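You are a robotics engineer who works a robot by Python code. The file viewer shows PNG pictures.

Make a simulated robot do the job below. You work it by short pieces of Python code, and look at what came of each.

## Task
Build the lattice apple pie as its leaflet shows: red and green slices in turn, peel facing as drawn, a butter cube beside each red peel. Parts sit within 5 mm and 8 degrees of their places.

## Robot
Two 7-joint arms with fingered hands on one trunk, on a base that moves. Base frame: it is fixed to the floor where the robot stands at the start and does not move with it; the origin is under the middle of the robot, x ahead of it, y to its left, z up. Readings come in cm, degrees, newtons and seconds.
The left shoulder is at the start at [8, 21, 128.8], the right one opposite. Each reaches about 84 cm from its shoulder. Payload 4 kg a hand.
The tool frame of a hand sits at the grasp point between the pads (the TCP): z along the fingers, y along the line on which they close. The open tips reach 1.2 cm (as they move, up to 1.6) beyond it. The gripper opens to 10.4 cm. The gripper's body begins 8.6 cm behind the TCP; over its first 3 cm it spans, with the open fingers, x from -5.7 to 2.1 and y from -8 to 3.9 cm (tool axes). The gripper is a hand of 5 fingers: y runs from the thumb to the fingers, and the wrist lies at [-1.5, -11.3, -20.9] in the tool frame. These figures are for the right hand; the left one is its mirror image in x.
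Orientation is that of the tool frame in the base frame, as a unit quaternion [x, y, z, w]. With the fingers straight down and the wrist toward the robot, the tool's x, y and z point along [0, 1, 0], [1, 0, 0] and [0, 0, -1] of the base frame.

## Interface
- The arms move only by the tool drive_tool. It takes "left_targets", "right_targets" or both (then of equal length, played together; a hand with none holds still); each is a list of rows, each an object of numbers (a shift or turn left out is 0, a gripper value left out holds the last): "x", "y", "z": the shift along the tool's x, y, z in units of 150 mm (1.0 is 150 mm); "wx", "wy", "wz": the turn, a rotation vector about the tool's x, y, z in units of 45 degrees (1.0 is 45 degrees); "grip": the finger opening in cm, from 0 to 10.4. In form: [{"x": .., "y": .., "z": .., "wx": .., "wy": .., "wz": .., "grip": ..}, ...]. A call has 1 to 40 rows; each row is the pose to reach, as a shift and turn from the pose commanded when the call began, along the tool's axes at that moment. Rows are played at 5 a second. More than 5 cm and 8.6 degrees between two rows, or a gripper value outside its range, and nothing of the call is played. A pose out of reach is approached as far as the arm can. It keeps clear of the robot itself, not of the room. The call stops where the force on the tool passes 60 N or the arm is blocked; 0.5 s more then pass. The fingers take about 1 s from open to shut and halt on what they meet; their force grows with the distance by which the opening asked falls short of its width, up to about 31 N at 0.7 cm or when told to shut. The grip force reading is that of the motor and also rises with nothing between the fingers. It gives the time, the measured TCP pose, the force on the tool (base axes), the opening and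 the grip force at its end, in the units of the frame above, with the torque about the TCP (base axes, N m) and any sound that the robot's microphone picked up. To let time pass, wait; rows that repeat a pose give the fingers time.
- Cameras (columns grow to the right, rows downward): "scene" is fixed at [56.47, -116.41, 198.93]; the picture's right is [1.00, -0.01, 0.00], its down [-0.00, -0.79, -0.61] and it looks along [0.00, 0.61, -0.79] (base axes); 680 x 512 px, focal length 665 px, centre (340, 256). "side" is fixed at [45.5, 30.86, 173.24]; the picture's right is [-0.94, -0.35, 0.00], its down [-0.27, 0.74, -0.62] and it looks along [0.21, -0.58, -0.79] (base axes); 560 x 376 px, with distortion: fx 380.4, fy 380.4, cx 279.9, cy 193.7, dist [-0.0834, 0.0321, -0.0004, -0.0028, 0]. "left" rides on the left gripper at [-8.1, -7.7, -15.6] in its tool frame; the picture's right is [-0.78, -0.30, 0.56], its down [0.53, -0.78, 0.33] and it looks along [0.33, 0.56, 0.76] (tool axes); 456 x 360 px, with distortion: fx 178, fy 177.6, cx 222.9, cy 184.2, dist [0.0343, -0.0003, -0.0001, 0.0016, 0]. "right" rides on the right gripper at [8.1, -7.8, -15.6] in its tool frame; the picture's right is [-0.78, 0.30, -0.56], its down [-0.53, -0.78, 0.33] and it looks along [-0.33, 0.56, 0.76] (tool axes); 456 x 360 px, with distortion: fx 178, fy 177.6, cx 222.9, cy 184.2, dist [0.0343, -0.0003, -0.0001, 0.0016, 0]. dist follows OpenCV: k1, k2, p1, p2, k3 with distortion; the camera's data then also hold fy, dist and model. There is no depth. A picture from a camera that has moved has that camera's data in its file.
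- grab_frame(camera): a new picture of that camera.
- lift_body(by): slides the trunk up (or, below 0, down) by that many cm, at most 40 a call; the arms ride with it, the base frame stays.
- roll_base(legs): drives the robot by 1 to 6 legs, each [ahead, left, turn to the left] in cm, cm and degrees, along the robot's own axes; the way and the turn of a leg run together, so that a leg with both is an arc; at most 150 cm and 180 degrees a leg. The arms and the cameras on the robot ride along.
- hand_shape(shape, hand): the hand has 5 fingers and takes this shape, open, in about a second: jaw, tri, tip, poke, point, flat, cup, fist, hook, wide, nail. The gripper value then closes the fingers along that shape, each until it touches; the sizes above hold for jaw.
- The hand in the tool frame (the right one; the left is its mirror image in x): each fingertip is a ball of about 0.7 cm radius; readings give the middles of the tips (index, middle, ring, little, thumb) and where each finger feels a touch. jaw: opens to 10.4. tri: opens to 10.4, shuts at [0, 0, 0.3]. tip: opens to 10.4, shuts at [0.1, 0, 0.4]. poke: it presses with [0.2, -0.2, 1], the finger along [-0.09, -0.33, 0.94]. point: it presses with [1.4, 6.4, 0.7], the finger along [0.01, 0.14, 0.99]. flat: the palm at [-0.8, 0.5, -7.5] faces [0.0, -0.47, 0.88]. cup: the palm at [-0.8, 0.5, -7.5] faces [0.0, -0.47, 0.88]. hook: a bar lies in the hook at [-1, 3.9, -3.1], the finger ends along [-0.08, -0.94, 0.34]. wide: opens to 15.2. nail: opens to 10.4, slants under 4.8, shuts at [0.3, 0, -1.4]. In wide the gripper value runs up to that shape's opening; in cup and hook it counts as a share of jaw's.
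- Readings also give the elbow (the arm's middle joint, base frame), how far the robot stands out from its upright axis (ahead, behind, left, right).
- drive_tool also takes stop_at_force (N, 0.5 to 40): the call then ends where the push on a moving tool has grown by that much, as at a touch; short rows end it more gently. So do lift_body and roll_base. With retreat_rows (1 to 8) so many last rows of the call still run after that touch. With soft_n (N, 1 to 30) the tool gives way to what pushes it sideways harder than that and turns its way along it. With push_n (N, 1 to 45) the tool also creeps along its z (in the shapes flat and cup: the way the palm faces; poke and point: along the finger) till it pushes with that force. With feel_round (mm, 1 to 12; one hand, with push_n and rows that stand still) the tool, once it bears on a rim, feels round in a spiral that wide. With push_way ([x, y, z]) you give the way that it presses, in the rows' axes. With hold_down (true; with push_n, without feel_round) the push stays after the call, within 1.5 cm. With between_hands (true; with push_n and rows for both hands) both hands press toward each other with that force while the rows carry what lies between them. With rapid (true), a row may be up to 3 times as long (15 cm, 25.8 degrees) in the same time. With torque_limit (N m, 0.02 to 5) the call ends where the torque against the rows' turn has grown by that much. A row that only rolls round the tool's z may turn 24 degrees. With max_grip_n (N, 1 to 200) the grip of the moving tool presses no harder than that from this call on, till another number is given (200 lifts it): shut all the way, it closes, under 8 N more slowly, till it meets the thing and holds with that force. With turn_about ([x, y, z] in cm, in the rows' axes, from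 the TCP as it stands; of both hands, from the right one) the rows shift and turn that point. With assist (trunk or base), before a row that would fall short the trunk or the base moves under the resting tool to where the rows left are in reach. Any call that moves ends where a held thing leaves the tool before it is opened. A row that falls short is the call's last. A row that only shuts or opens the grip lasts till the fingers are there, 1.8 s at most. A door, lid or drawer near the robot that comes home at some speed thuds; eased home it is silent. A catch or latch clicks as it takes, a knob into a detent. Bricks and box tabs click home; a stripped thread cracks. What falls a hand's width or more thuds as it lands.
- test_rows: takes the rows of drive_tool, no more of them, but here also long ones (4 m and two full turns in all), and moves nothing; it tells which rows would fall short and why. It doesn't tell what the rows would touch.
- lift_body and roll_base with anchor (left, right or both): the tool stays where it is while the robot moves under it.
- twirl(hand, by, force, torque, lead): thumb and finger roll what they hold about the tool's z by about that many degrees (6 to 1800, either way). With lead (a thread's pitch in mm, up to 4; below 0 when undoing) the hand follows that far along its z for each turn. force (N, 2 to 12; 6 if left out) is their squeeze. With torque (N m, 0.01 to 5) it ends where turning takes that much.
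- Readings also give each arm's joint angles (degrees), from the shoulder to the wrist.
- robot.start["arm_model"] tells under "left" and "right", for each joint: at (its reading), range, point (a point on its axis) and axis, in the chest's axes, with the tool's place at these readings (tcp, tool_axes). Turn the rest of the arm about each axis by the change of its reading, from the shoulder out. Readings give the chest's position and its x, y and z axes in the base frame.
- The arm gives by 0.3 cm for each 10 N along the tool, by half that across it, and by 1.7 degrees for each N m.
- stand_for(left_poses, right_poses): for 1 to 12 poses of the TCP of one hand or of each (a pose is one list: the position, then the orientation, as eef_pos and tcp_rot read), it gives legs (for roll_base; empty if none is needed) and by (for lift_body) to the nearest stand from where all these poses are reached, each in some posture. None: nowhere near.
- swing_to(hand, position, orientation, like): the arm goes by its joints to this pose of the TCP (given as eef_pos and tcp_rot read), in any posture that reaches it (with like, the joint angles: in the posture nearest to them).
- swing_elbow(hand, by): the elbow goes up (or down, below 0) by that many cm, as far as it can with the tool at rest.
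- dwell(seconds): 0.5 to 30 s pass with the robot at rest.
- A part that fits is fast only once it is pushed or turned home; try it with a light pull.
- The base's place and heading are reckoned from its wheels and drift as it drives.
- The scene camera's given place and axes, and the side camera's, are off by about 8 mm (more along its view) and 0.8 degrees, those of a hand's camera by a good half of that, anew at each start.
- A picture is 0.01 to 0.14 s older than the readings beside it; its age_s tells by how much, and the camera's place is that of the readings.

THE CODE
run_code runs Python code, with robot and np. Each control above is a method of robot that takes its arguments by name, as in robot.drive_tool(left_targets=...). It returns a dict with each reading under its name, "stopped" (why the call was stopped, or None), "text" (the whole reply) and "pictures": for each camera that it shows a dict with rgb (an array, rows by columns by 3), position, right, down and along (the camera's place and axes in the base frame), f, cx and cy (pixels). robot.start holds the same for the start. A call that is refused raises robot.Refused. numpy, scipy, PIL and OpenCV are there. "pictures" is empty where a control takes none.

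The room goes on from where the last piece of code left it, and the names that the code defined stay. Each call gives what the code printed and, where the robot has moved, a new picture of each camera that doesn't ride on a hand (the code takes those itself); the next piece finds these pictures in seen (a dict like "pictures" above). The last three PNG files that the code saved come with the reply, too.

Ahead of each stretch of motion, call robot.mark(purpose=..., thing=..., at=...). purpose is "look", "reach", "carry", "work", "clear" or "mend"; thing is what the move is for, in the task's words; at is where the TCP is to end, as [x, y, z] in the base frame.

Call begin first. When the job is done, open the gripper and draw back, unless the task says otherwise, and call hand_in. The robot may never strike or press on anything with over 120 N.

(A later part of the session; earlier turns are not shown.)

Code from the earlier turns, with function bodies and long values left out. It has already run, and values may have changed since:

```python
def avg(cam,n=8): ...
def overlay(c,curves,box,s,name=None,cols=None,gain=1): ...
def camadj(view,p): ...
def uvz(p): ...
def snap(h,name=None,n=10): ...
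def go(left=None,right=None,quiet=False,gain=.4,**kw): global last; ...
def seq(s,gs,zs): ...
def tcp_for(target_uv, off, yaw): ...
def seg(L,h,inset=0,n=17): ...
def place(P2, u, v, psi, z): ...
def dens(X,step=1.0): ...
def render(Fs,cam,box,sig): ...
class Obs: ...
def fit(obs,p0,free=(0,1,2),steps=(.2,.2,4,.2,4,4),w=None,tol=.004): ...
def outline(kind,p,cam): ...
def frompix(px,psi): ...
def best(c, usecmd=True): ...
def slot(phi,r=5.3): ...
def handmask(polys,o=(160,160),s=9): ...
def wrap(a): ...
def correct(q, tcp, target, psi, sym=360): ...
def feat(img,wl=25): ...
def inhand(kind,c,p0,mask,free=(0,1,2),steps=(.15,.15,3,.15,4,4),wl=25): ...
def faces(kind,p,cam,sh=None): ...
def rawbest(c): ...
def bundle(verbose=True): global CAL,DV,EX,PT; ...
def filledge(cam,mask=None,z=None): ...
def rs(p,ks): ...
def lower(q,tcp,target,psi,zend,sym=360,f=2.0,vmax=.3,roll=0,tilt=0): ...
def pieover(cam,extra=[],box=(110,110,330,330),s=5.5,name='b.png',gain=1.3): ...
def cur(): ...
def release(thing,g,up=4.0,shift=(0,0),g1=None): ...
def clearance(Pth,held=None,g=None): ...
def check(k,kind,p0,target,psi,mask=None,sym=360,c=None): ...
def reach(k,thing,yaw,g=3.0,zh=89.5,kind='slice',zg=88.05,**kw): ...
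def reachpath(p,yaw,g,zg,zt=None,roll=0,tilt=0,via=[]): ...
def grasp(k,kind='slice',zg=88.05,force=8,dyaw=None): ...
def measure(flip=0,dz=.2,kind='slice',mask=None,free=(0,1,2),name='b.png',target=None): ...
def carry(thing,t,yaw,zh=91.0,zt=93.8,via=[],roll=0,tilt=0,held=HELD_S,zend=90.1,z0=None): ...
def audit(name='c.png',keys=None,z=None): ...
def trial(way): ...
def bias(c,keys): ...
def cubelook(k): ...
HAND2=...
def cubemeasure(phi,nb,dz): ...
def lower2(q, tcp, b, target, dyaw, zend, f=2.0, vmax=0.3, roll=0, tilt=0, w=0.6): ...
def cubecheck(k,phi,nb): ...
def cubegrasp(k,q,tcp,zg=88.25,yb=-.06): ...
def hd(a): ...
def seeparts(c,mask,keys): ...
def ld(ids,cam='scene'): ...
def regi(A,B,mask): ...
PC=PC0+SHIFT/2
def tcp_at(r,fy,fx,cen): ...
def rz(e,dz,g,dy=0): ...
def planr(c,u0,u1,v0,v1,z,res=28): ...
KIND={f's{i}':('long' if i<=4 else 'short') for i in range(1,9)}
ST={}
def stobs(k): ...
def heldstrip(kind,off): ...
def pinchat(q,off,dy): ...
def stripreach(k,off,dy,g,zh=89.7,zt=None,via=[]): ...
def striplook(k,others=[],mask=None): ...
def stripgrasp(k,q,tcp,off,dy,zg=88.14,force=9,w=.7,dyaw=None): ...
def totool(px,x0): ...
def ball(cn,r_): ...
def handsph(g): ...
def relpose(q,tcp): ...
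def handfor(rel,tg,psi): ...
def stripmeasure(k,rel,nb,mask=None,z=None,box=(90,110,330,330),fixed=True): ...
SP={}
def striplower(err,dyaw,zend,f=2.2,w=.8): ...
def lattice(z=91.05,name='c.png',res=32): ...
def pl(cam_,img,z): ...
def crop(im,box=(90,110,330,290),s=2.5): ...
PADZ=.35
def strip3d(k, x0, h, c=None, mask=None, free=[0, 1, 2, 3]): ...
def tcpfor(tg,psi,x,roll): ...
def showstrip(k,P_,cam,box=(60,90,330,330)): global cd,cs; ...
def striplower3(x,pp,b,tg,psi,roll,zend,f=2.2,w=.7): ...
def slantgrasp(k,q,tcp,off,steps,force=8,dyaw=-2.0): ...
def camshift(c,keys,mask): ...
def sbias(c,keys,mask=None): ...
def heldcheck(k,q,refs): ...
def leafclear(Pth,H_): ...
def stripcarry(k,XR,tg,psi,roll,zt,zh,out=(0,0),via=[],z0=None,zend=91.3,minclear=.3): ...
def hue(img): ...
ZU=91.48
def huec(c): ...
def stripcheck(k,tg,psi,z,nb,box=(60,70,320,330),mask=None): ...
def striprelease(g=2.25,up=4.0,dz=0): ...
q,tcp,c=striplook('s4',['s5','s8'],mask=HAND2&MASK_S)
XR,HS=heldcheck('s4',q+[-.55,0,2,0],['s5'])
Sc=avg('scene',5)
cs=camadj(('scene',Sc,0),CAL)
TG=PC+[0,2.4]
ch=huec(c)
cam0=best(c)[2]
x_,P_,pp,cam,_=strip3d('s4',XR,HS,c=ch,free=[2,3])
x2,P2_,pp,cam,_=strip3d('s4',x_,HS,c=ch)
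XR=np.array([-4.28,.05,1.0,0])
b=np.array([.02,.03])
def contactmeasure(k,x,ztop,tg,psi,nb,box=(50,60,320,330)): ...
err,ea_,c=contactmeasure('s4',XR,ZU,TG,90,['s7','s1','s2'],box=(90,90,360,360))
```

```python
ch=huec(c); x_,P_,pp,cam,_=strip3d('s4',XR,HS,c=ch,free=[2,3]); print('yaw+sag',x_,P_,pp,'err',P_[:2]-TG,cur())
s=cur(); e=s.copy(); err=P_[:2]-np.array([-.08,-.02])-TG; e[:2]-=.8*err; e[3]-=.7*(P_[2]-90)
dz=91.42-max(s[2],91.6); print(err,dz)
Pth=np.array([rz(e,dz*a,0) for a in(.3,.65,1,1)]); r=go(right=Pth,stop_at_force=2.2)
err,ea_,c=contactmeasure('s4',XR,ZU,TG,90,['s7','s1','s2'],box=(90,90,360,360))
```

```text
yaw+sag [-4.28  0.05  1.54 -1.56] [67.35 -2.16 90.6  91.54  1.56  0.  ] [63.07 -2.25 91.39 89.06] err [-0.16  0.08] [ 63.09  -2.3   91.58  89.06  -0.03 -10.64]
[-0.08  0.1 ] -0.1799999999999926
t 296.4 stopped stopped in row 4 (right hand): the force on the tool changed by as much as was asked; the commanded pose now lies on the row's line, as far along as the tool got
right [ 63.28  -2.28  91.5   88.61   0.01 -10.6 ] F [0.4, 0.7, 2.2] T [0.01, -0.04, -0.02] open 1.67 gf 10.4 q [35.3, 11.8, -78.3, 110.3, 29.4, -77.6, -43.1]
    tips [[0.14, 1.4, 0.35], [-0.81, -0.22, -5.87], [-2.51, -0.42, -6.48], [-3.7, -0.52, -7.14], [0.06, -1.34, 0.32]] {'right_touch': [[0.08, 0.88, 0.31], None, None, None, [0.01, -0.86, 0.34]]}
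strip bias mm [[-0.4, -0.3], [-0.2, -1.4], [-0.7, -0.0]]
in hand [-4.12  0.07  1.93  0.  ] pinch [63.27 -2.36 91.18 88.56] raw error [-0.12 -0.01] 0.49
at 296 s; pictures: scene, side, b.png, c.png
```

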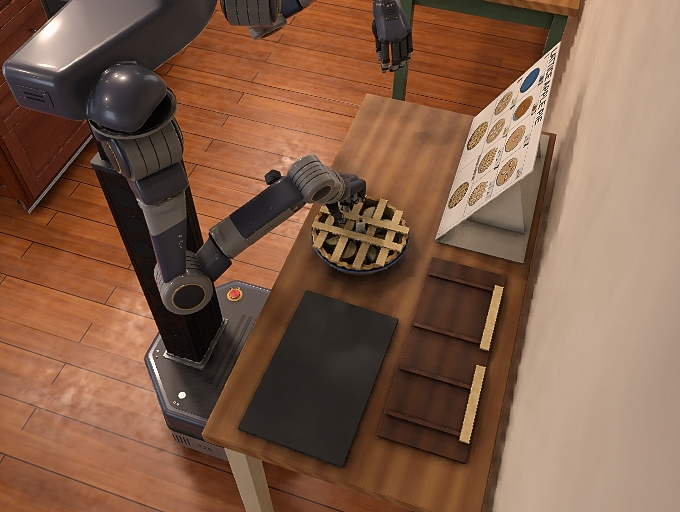

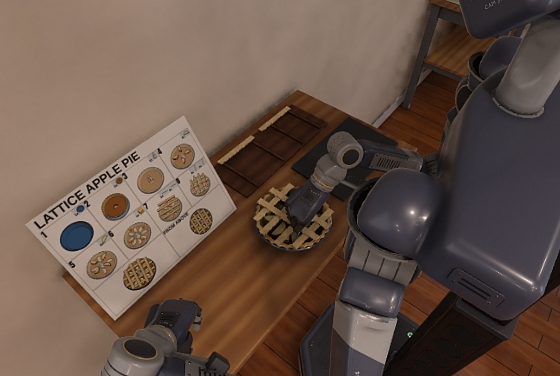

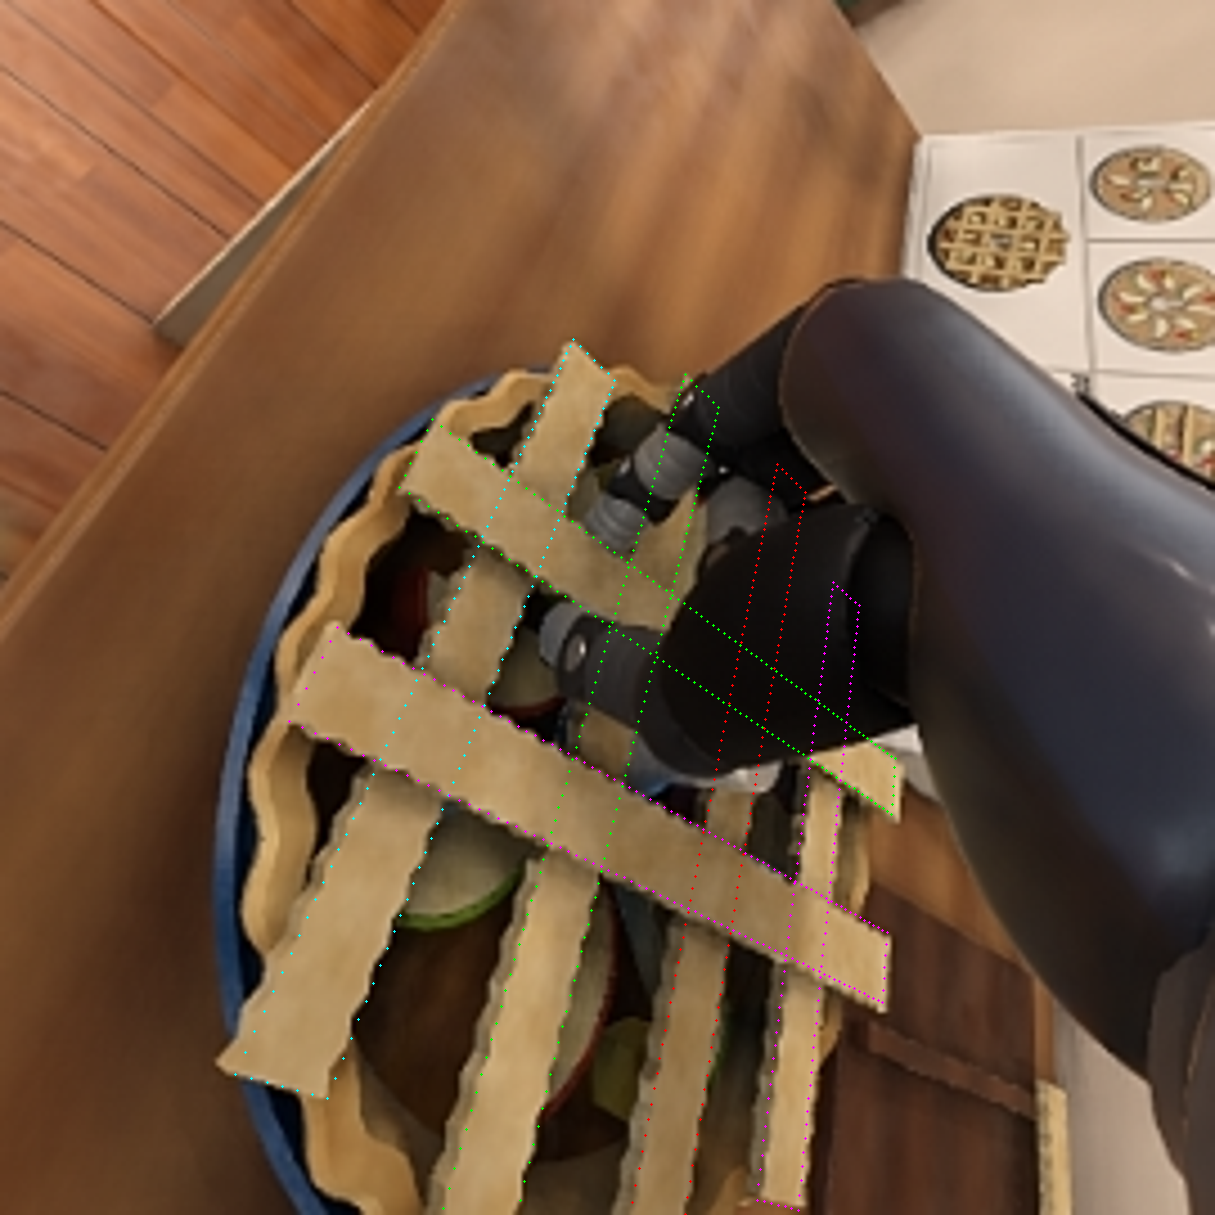

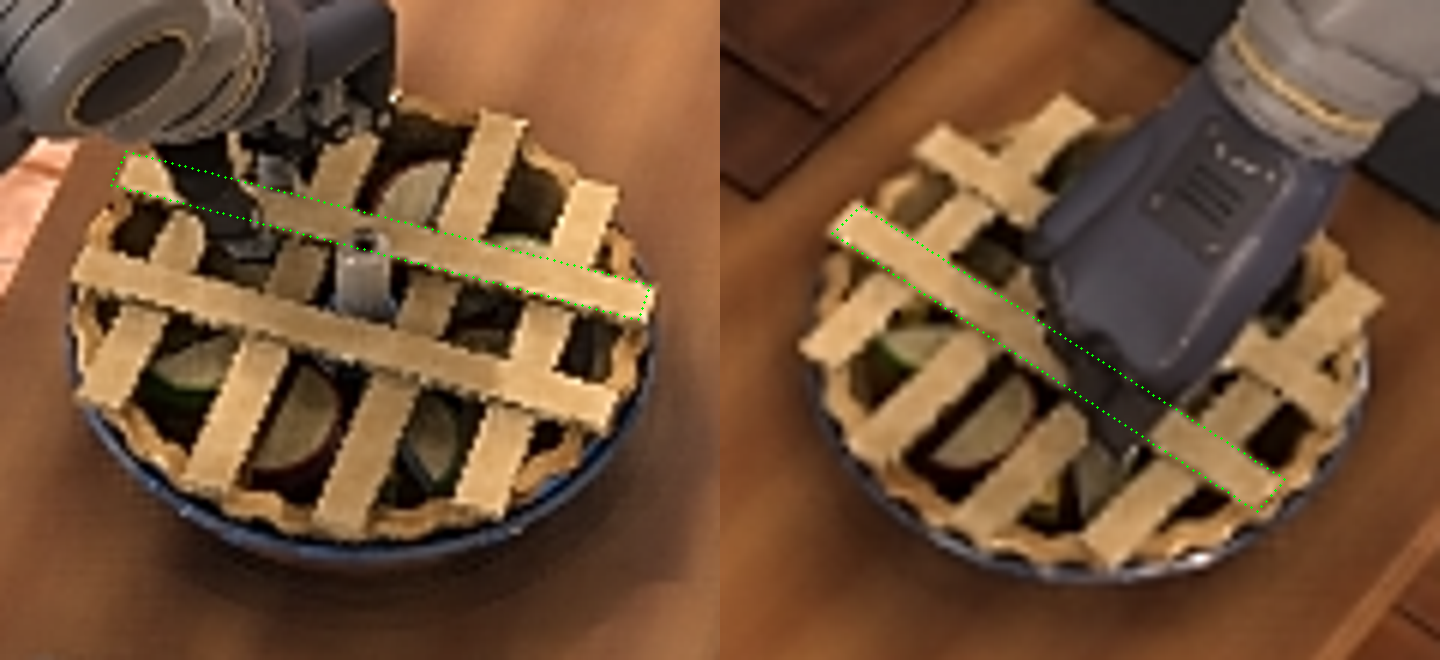

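```python
r=striprelease(up=4.4,dz=.05)
c=stripcheck('s4',TG,90,ZU,['s7','s1','s2'],box=(90,90,350,350))
Sc=avg('scene',8); Sp=avg('side',8); cs=camadj(('scene',Sc,0),CAL); cd=camadj(('side',Sp,0),CAL); lattice(91.3)
for k in('s5','s8'): ST[k][:3]=fit([Obs('short',ST[k],cs,'scene',pad=2),Obs('short',ST[k],cd,'side',pad=1)],ST[k]+[0,0,0,.08],steps=(.1,.1,.5,.1,1,1))[:3]; print(k,ST[k])
```

```text
t 298.5 stopped None
right [ 63.24  -2.34  96.2   88.6    0.12 -10.62] F [-0.2, -0.2, -0.7] T [0.02, -0.01, 0.04] open 2.41 gf 0.1 q [25.9, 21.0, -72.0, 115.0, 34.1, -82.8, -33.1]
    tips [[-0.01, 1.81, 0.36], [-0.85, -0.45, -4.71], [-2.48, -0.7, -5.5], [-3.61, -0.81, -6.26], [0.0, -1.87, 0.32]] {}
strip bias mm [[-0.6, -0.1], [-0.2, -1.8], [-1.1, 0.5]]
s4 raw error mm [1.1 2.1] corrected [1.7 2.2] deg 0.9
s5 [ 98.36 -15.11  -0.37  87.92]
s8 [ 98.55 -34.33   0.36  87.92]
at 298 s; pictures: scene, side, b.png, c.png
```

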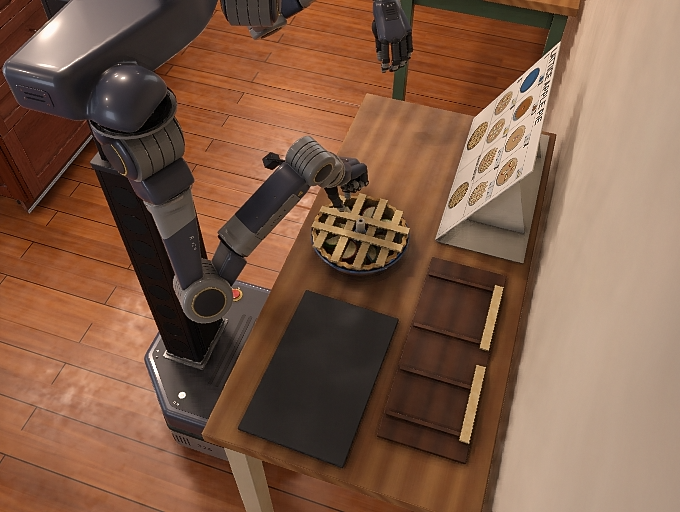

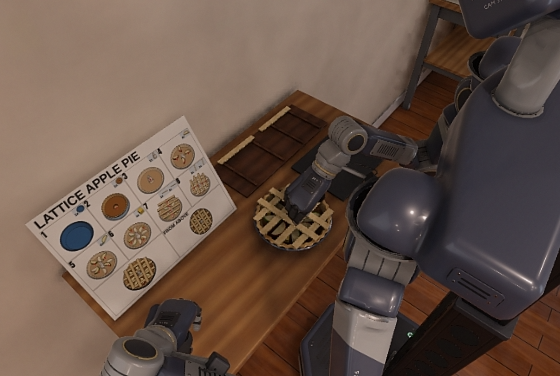

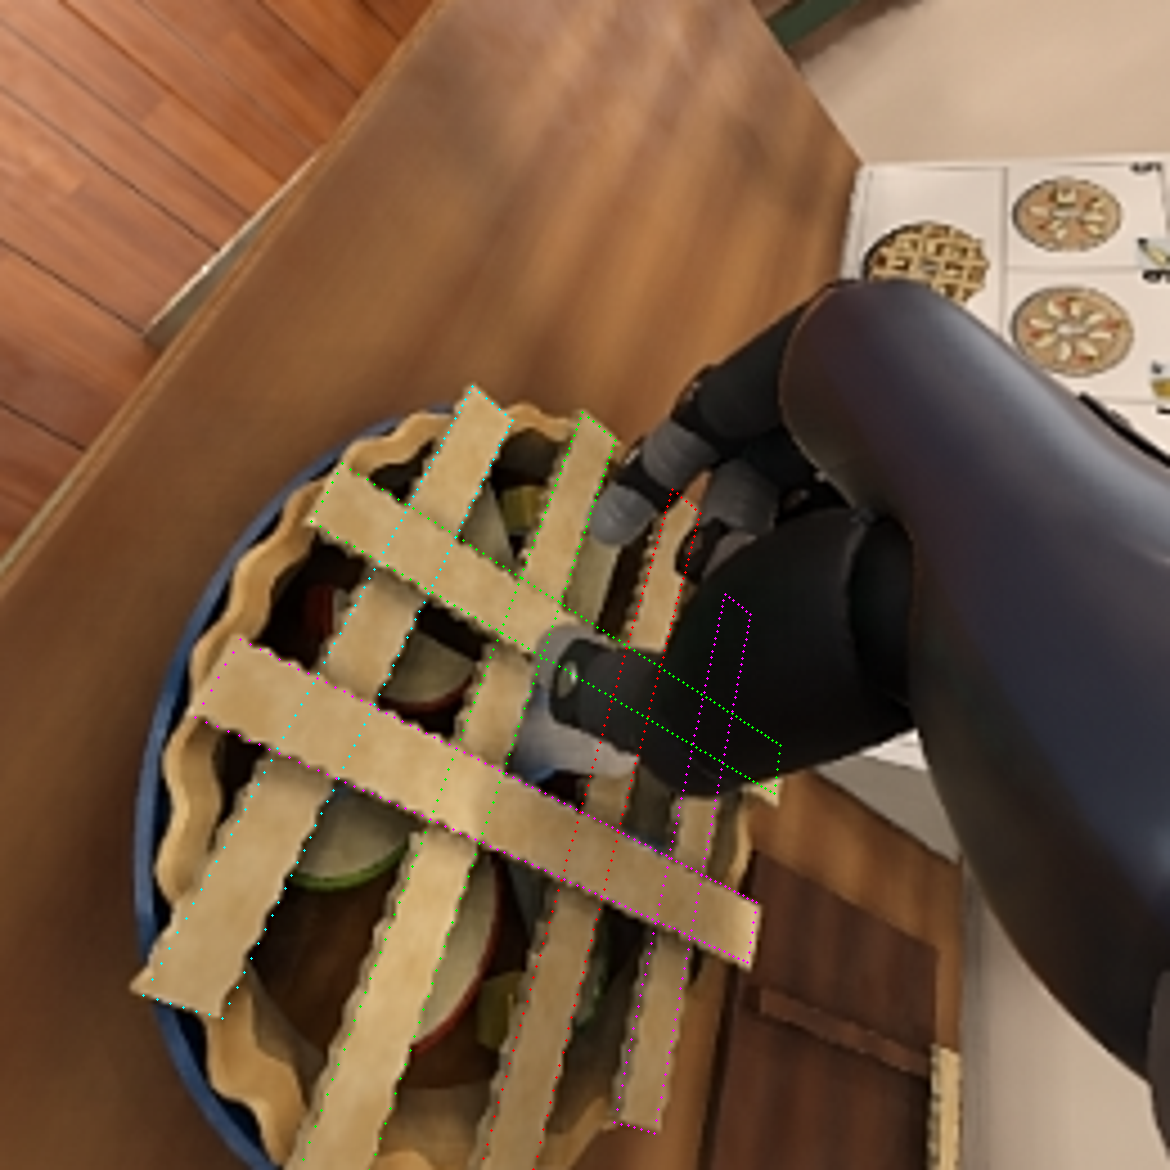

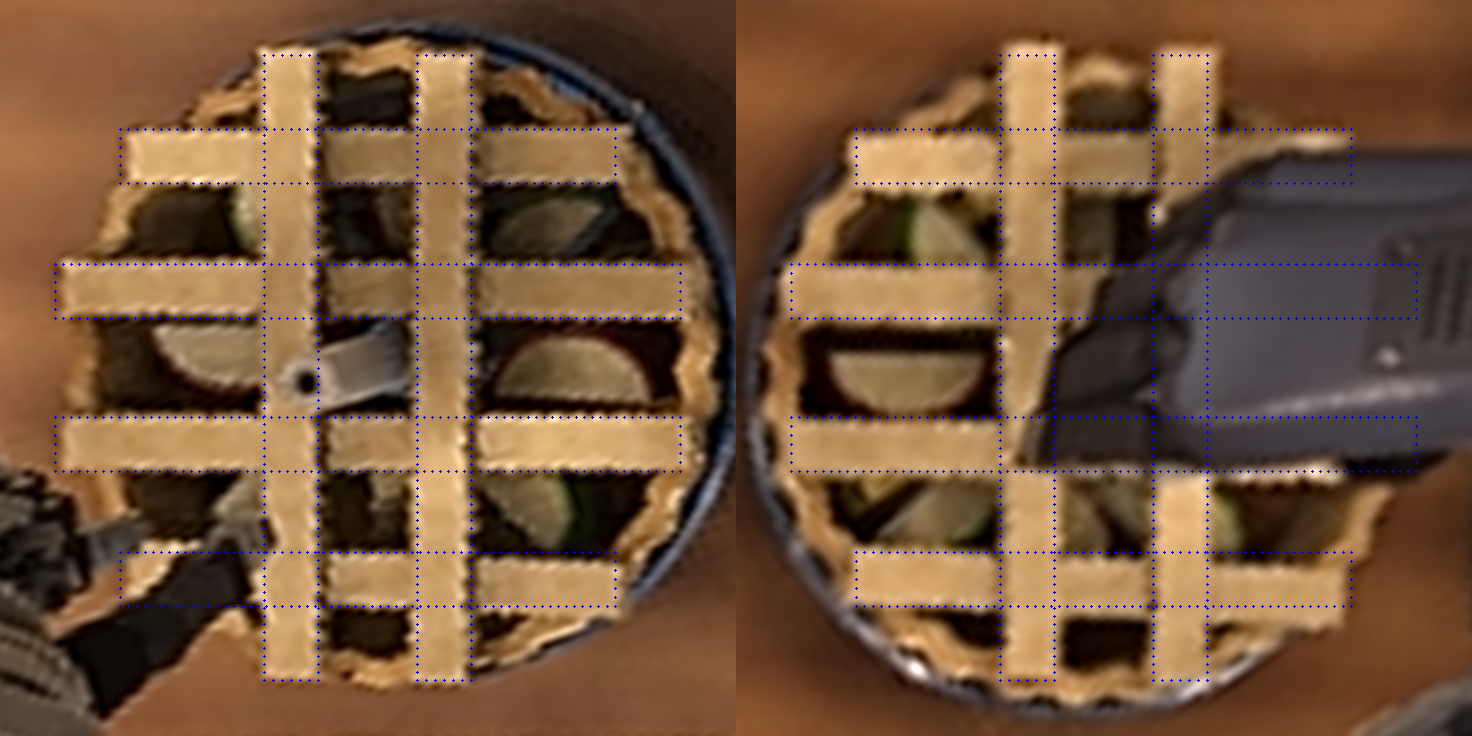

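```python
SP['s4']=('long',np.r_[TG+[.12,.1],90.6,ZU],SP['s4'][2])
stripreach('s5',0,.03,2.3,zt=96.3,via=[[73,-5.8,96.0,63,0,-6,2.3]])
q,tcp,c=striplook('s5',['s8']); sh_,tr_=camshift(c,['s5'],HAND2); print(sh_,tr_)
```

```text
rows 16 clearance [1.54 3.83]
t 302.0 stopped None
right [ 98.18 -15.06  89.76  -0.3    0.12   0.23] F [0.6, 0.1, 0.6] T [0.03, -0.01, 0.01] open 2.41 gf 0.1 q [3.4, 49.6, -41.9, 51.0, 11.5, -59.6, 33.3]
    tips [[-0.01, 1.81, 0.36], [-0.85, -0.45, -4.71], [-2.48, -0.7, -5.5], [-3.61, -0.81, -6.26], [0.0, -1.87, 0.32]] {}
seen [array([ 98.19, -15.07,  -0.35,  87.92]), array([ 98.2 , -15.04,  -0.31,  87.92])] known [ 98.36 -15.11  -0.37  87.92] tcp [ 98.13 -15.06  89.79  -0.33]
[-0.22  0.03  0.05] [ 98.34 -15.09  89.74]
at 302 s; pictures: scene, side, a.png
```

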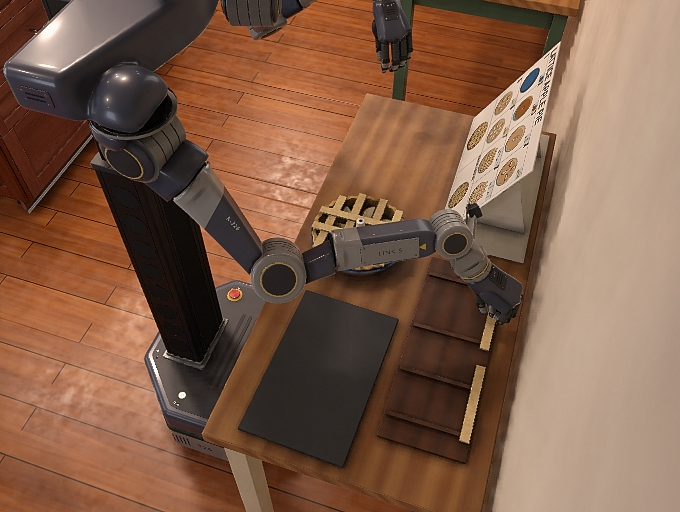

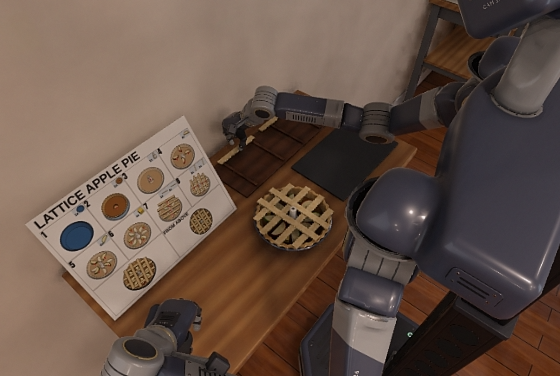

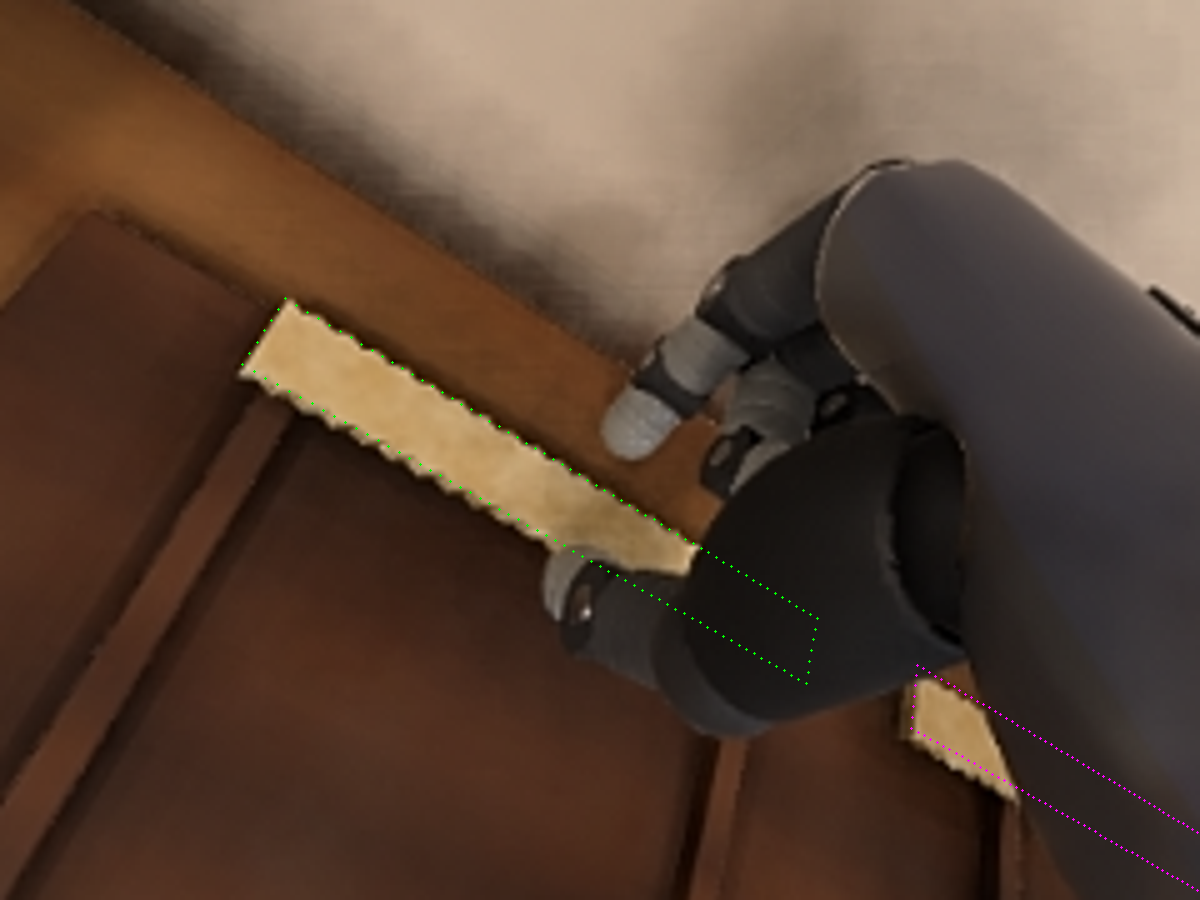

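```python
r=stripgrasp('s5',q,tcp,0,.03,force=5,zg=88.08,w=.9)
XR,HS=heldcheck('s5',q,[]); print(XR,HS)
assert .03<HS<.42
TG=PC+[0,6.6]
r=stripcarry('s5',XR,TG,90,0,95.7,92.4,zend=91.65,z0=94.0)
c=snap('right',n=8); ch=huec(c); cam0=best(c)[2]
x_,P_,pp,cam,_=strip3d('s5',XR,HS,c=ch,free=[2]); print('yaw',x_,P_,pp)
x2,P2_,pp,cam,_=strip3d('s5',x_,HS,c=ch,free=[0,1,2]); print('free',x2,P2_)
showstrip('s5',P2_,cam0,box=(90,110,350,360))
b=sbias(ch,['s7','s1','s4','s2'])
```

```text
move [ 0.01  0.01 -1.69  0.01 -0.05 -0.09]
t 303.9 stopped None
right [ 98.31 -15.18  87.98  -0.3   -0.04   0.25] F [0.7, -0.8, 0.5] T [0.0, -0.03, 0.01] open 1.62 gf 5.1 q [2.6, 48.8, -42.0, 48.5, 10.9, -56.6, 33.8]
    tips [[0.12, 1.41, 0.4], [-0.89, -0.23, -4.87], [-2.4, -0.73, -5.72], [-3.65, -0.75, -6.43], [-0.03, -1.48, 0.23]] {'right_touch': [[0.1, 0.89, 0.42], None, None, None, [-0.05, -0.94, 0.29]]}
[ 98.32 -15.17  -0.04  87.92] [ 98.29 -15.12  87.96  -0.29] rel [-0.05  0.03  0.26  0.04]
[-0.05  0.03  0.26  0.  ] 0.3130777052843058
rows 17 hand clearance [2.34 1.24] strip clearance [2.34 1.1 ] leaflet 4.1
t 307.7 stopped None
right [67.37  1.86 92.42 89.61  0.09 -0.13] F [-0.3, -0.7, -0.3] T [0.02, -0.01, -0.02] open 1.47 gf 4.5 q [9.8, 32.3, -60.6, 92.1, 49.1, -75.8, -33.3]
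    tips [[0.12, 1.41, 0.4], [-0.83, -0.32, -5.69], [-2.52, -0.5, -6.4], [-3.66, -0.63, -7.04], [-0.02, -1.41, 0.3]] {'right_touch': [[0.07, 1.09, 0.43], None, None, None, [0.09, -0.78, 0.34]]}
yaw [-0.05  0.03  0.35  0.  ] [67.45  1.93 89.98 92.33 -0.    0.  ] [67.4   1.9  92.01 89.62]
free [-0.04  0.09  0.82  0.  ] [67.43  1.99 90.44 92.33 -0.    0.  ]
strip bias mm [[-0.6, 1.3], [-0.3, 0.1], [1.8, -1.8], [-1.9, 0.2]]
at 308 s; pictures: scene, side, a.png, b.png, c.png
```

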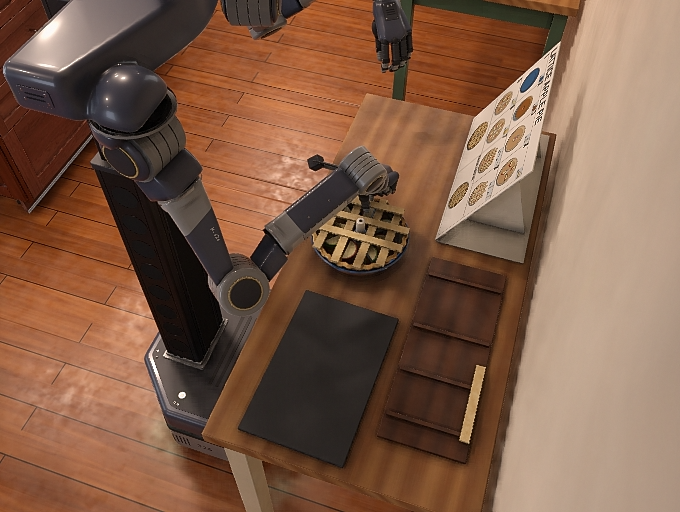

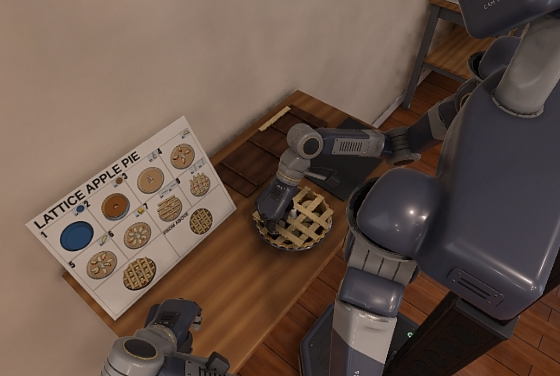

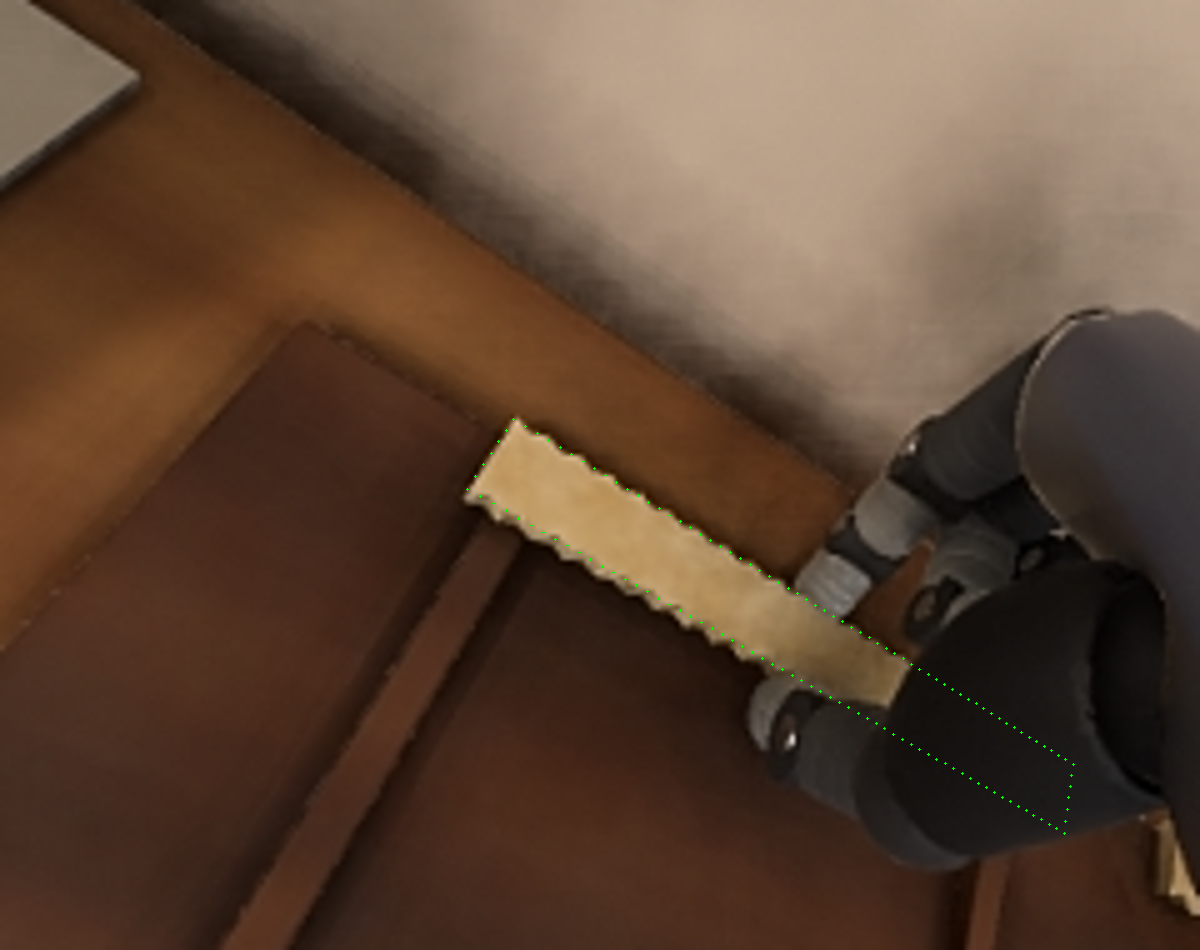

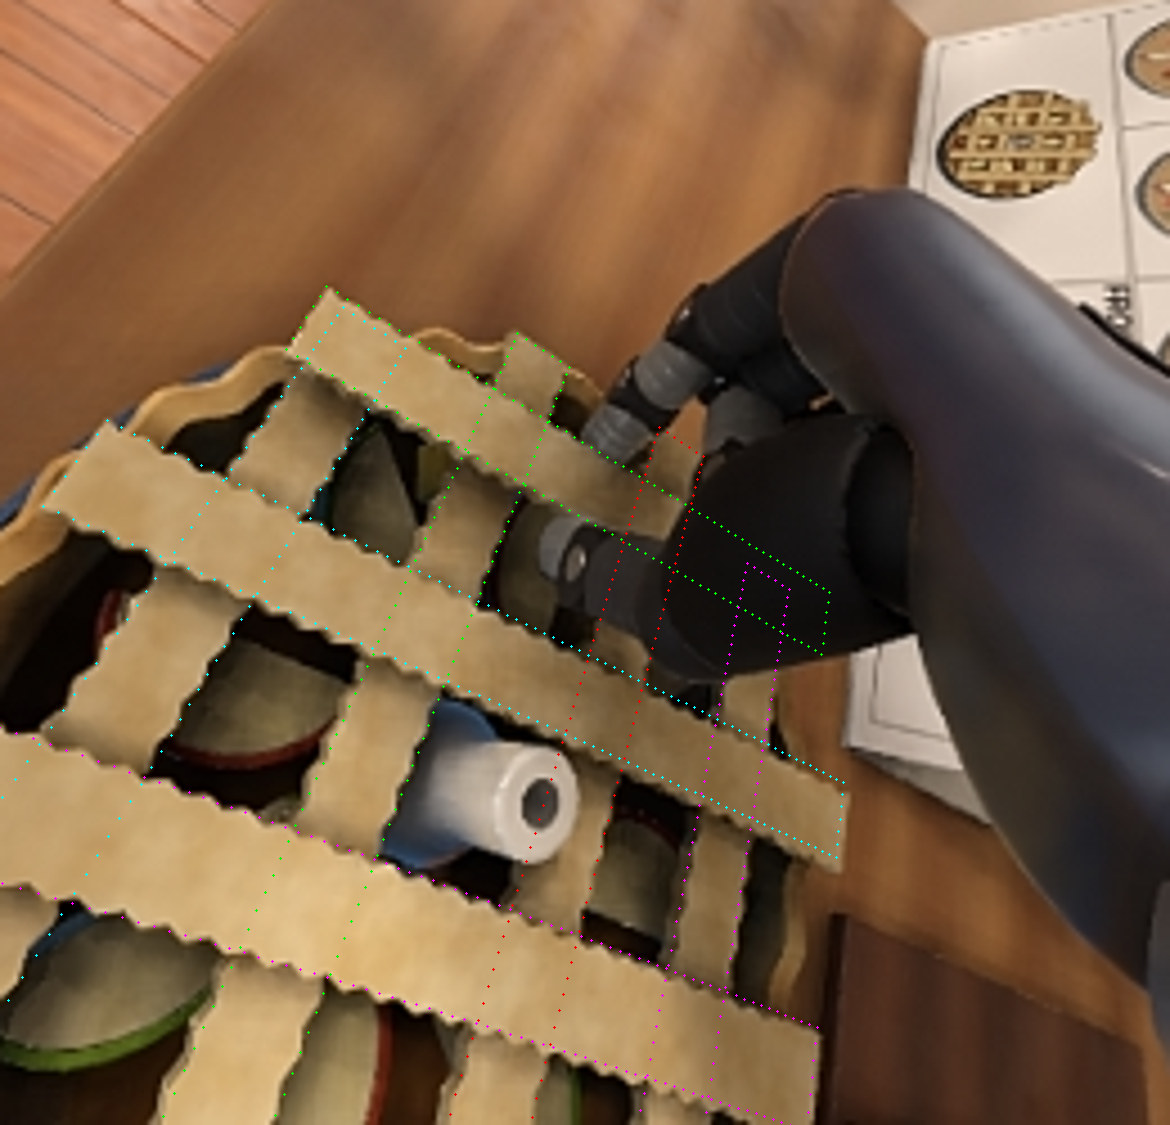

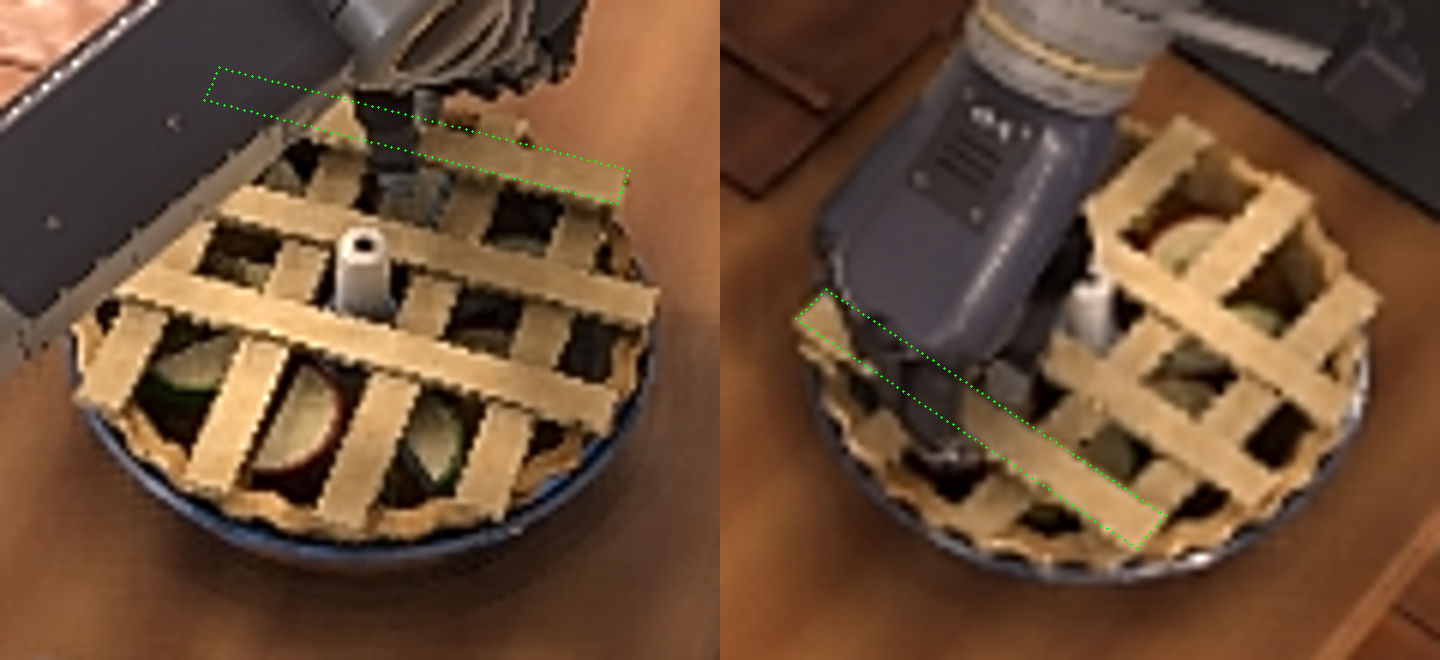

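```python
XR=np.array([-.05,.06,.6,0]); r=striplower3(XR,pp,np.array([-.04,.02]),TG,90,0,91.42)
err,ea_,c=contactmeasure('s5',XR,ZU,TG,90,['s7','s1','s2'],box=(90,110,350,360))
```

```text
move [0.03 0.01] -0.3
t 309.2 stopped stopped in row 5 (right hand): the force on the tool changed by as much as was asked; the commanded pose now lies on the row's line, as far along as the tool got
right [67.45  2.   91.72 89.61  0.09 -0.13] F [-0.1, -0.7, 0.6] T [0.01, -0.01, -0.02] open 1.39 gf 5.5 q [9.8, 31.6, -60.8, 91.2, 48.8, -74.8, -34.3]
    tips [[0.14, 1.51, 0.4], [-0.83, -0.32, -5.69], [-2.52, -0.5, -6.4], [-3.66, -0.63, -7.04], [0.13, -1.26, 0.31]] {'right_touch': [[0.07, 0.95, 0.47], None, None, None, [0.15, -0.75, 0.34]]}
strip bias mm [[-0.7, 1.2], [-0.3, 0.5], [-1.8, 0.2]]
in hand [ 0.    0.31 -1.16  0.  ] pinch [67.46  2.   91.37 89.59] raw error [-0.05  0.35] -1.57
at 309 s; pictures: scene, side, b.png, c.png
```

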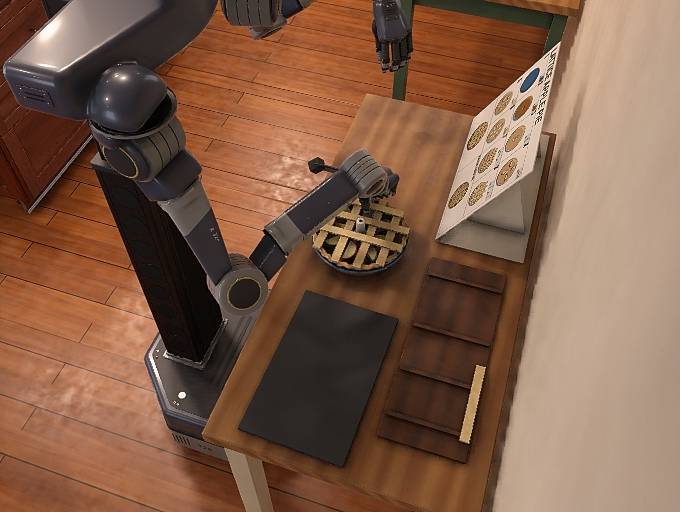

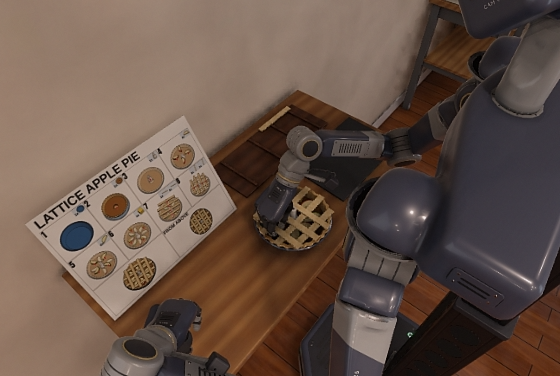

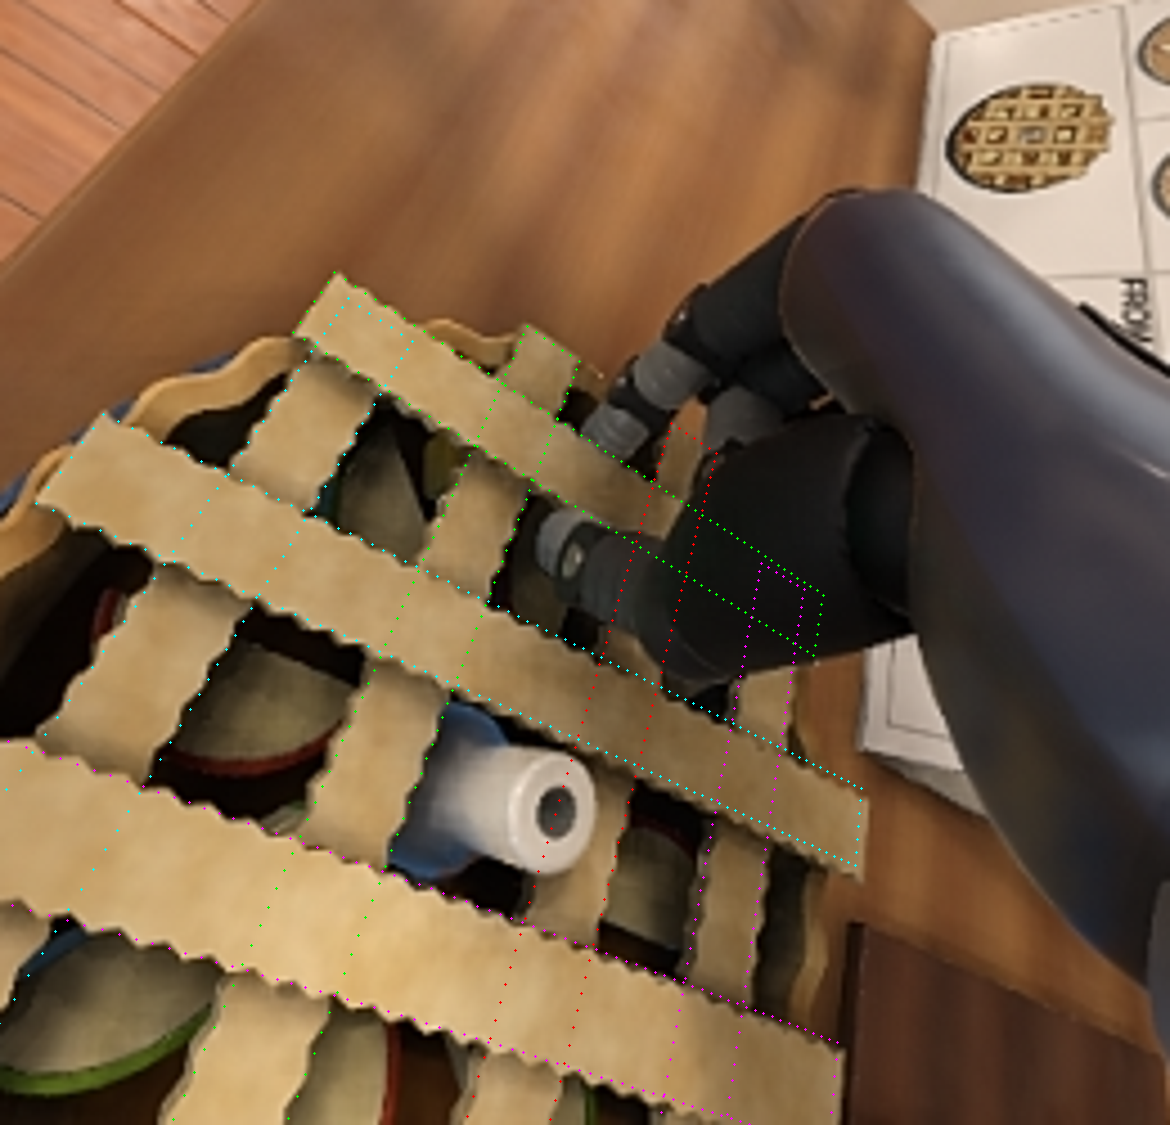

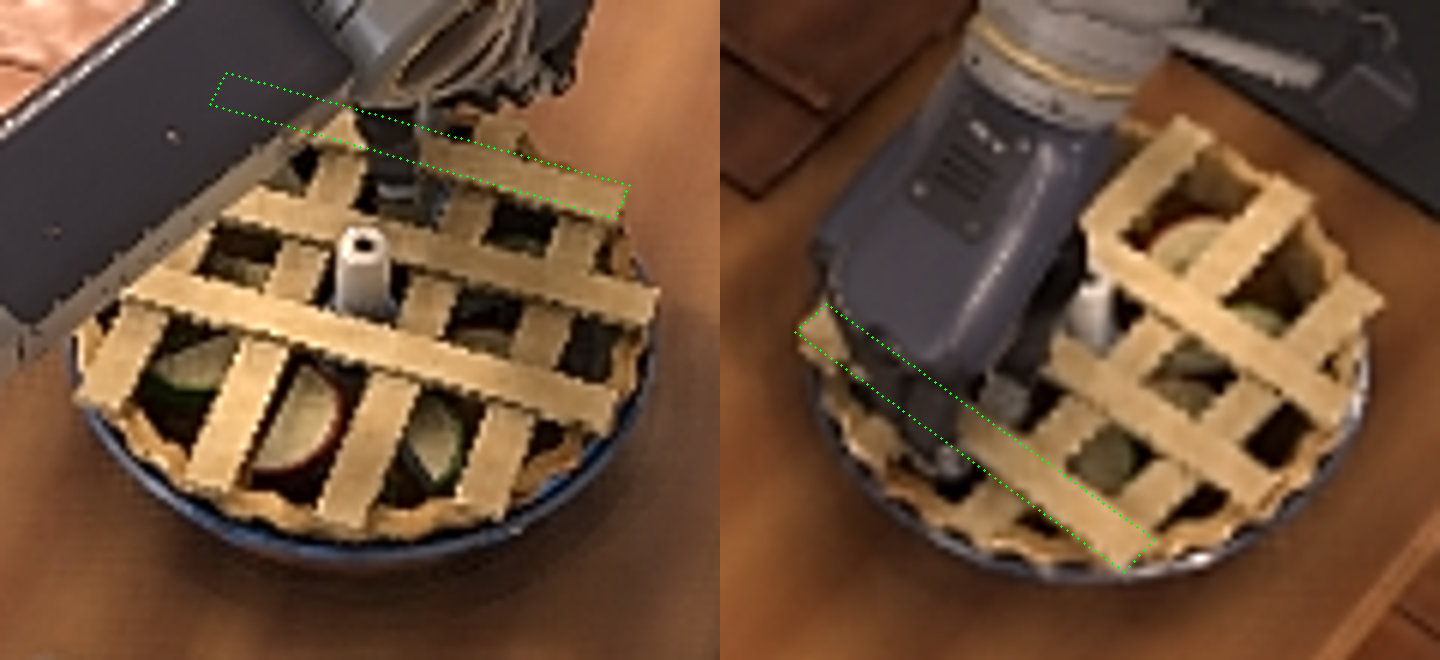

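```python
ch=huec(c); x_,P_,pp,cam,_=strip3d('s5',[0,.2,-1,0],HS,c=ch,free=[0,1,2]); print(x_,P_,pp,'err',P_[:2]-TG,cur())
s=cur(); e=s.copy(); err=P_[:2]-np.array([-.05,.04])-TG; e[:2]-=.85*err; e[3]-=.7*(P_[2]-90); e[4:6]=0; print(err)
Pth=np.array([rz(e,-.02,0),rz(e,-.12,0),rz(e,-.22,0),rz(e,-.22,0)]); r=go(right=Pth)
err,ea_,c=contactmeasure('s5',x_,ZU,TG,90,['s7','s1','s2'],box=(90,110,350,360))
```

```text
[ 0.01  0.22 -0.98  0.  ] [67.46  2.22 88.62 91.68 -0.    0.  ] [67.46  2.   91.37 89.59] err [-0.05  0.26] [67.45  2.   91.72 89.61  0.09 -0.13]
[-0.    0.22]
t 310.3 stopped None
right [67.45  1.83 91.44 90.55 -0.02 -0.11] F [-1.3, 0.0, 3.9] T [0.0, -0.02, -0.03] open 1.42 gf 4.9 q [10.1, 31.7, -60.8, 90.8, 49.6, -75.0, -35.7]
    tips [[0.14, 1.51, 0.4], [-0.83, -0.32, -5.69], [-2.52, -0.5, -6.4], [-3.66, -0.63, -7.04], [0.13, -1.26, 0.31]] {'right_touch': [[0.05, 1.04, 0.39], None, None, None, [0.07, -0.69, 0.3]]}
strip bias mm [[-0.2, 0.7], [0.1, -0.0], [-0.5, 0.6]]
in hand [ 0.02  0.37 -0.47  0.  ] pinch [67.5   1.85 91.12 90.55] raw error [-0.03  0.26] 0.08
at 310 s; pictures: scene, side, b.png, c.png
```

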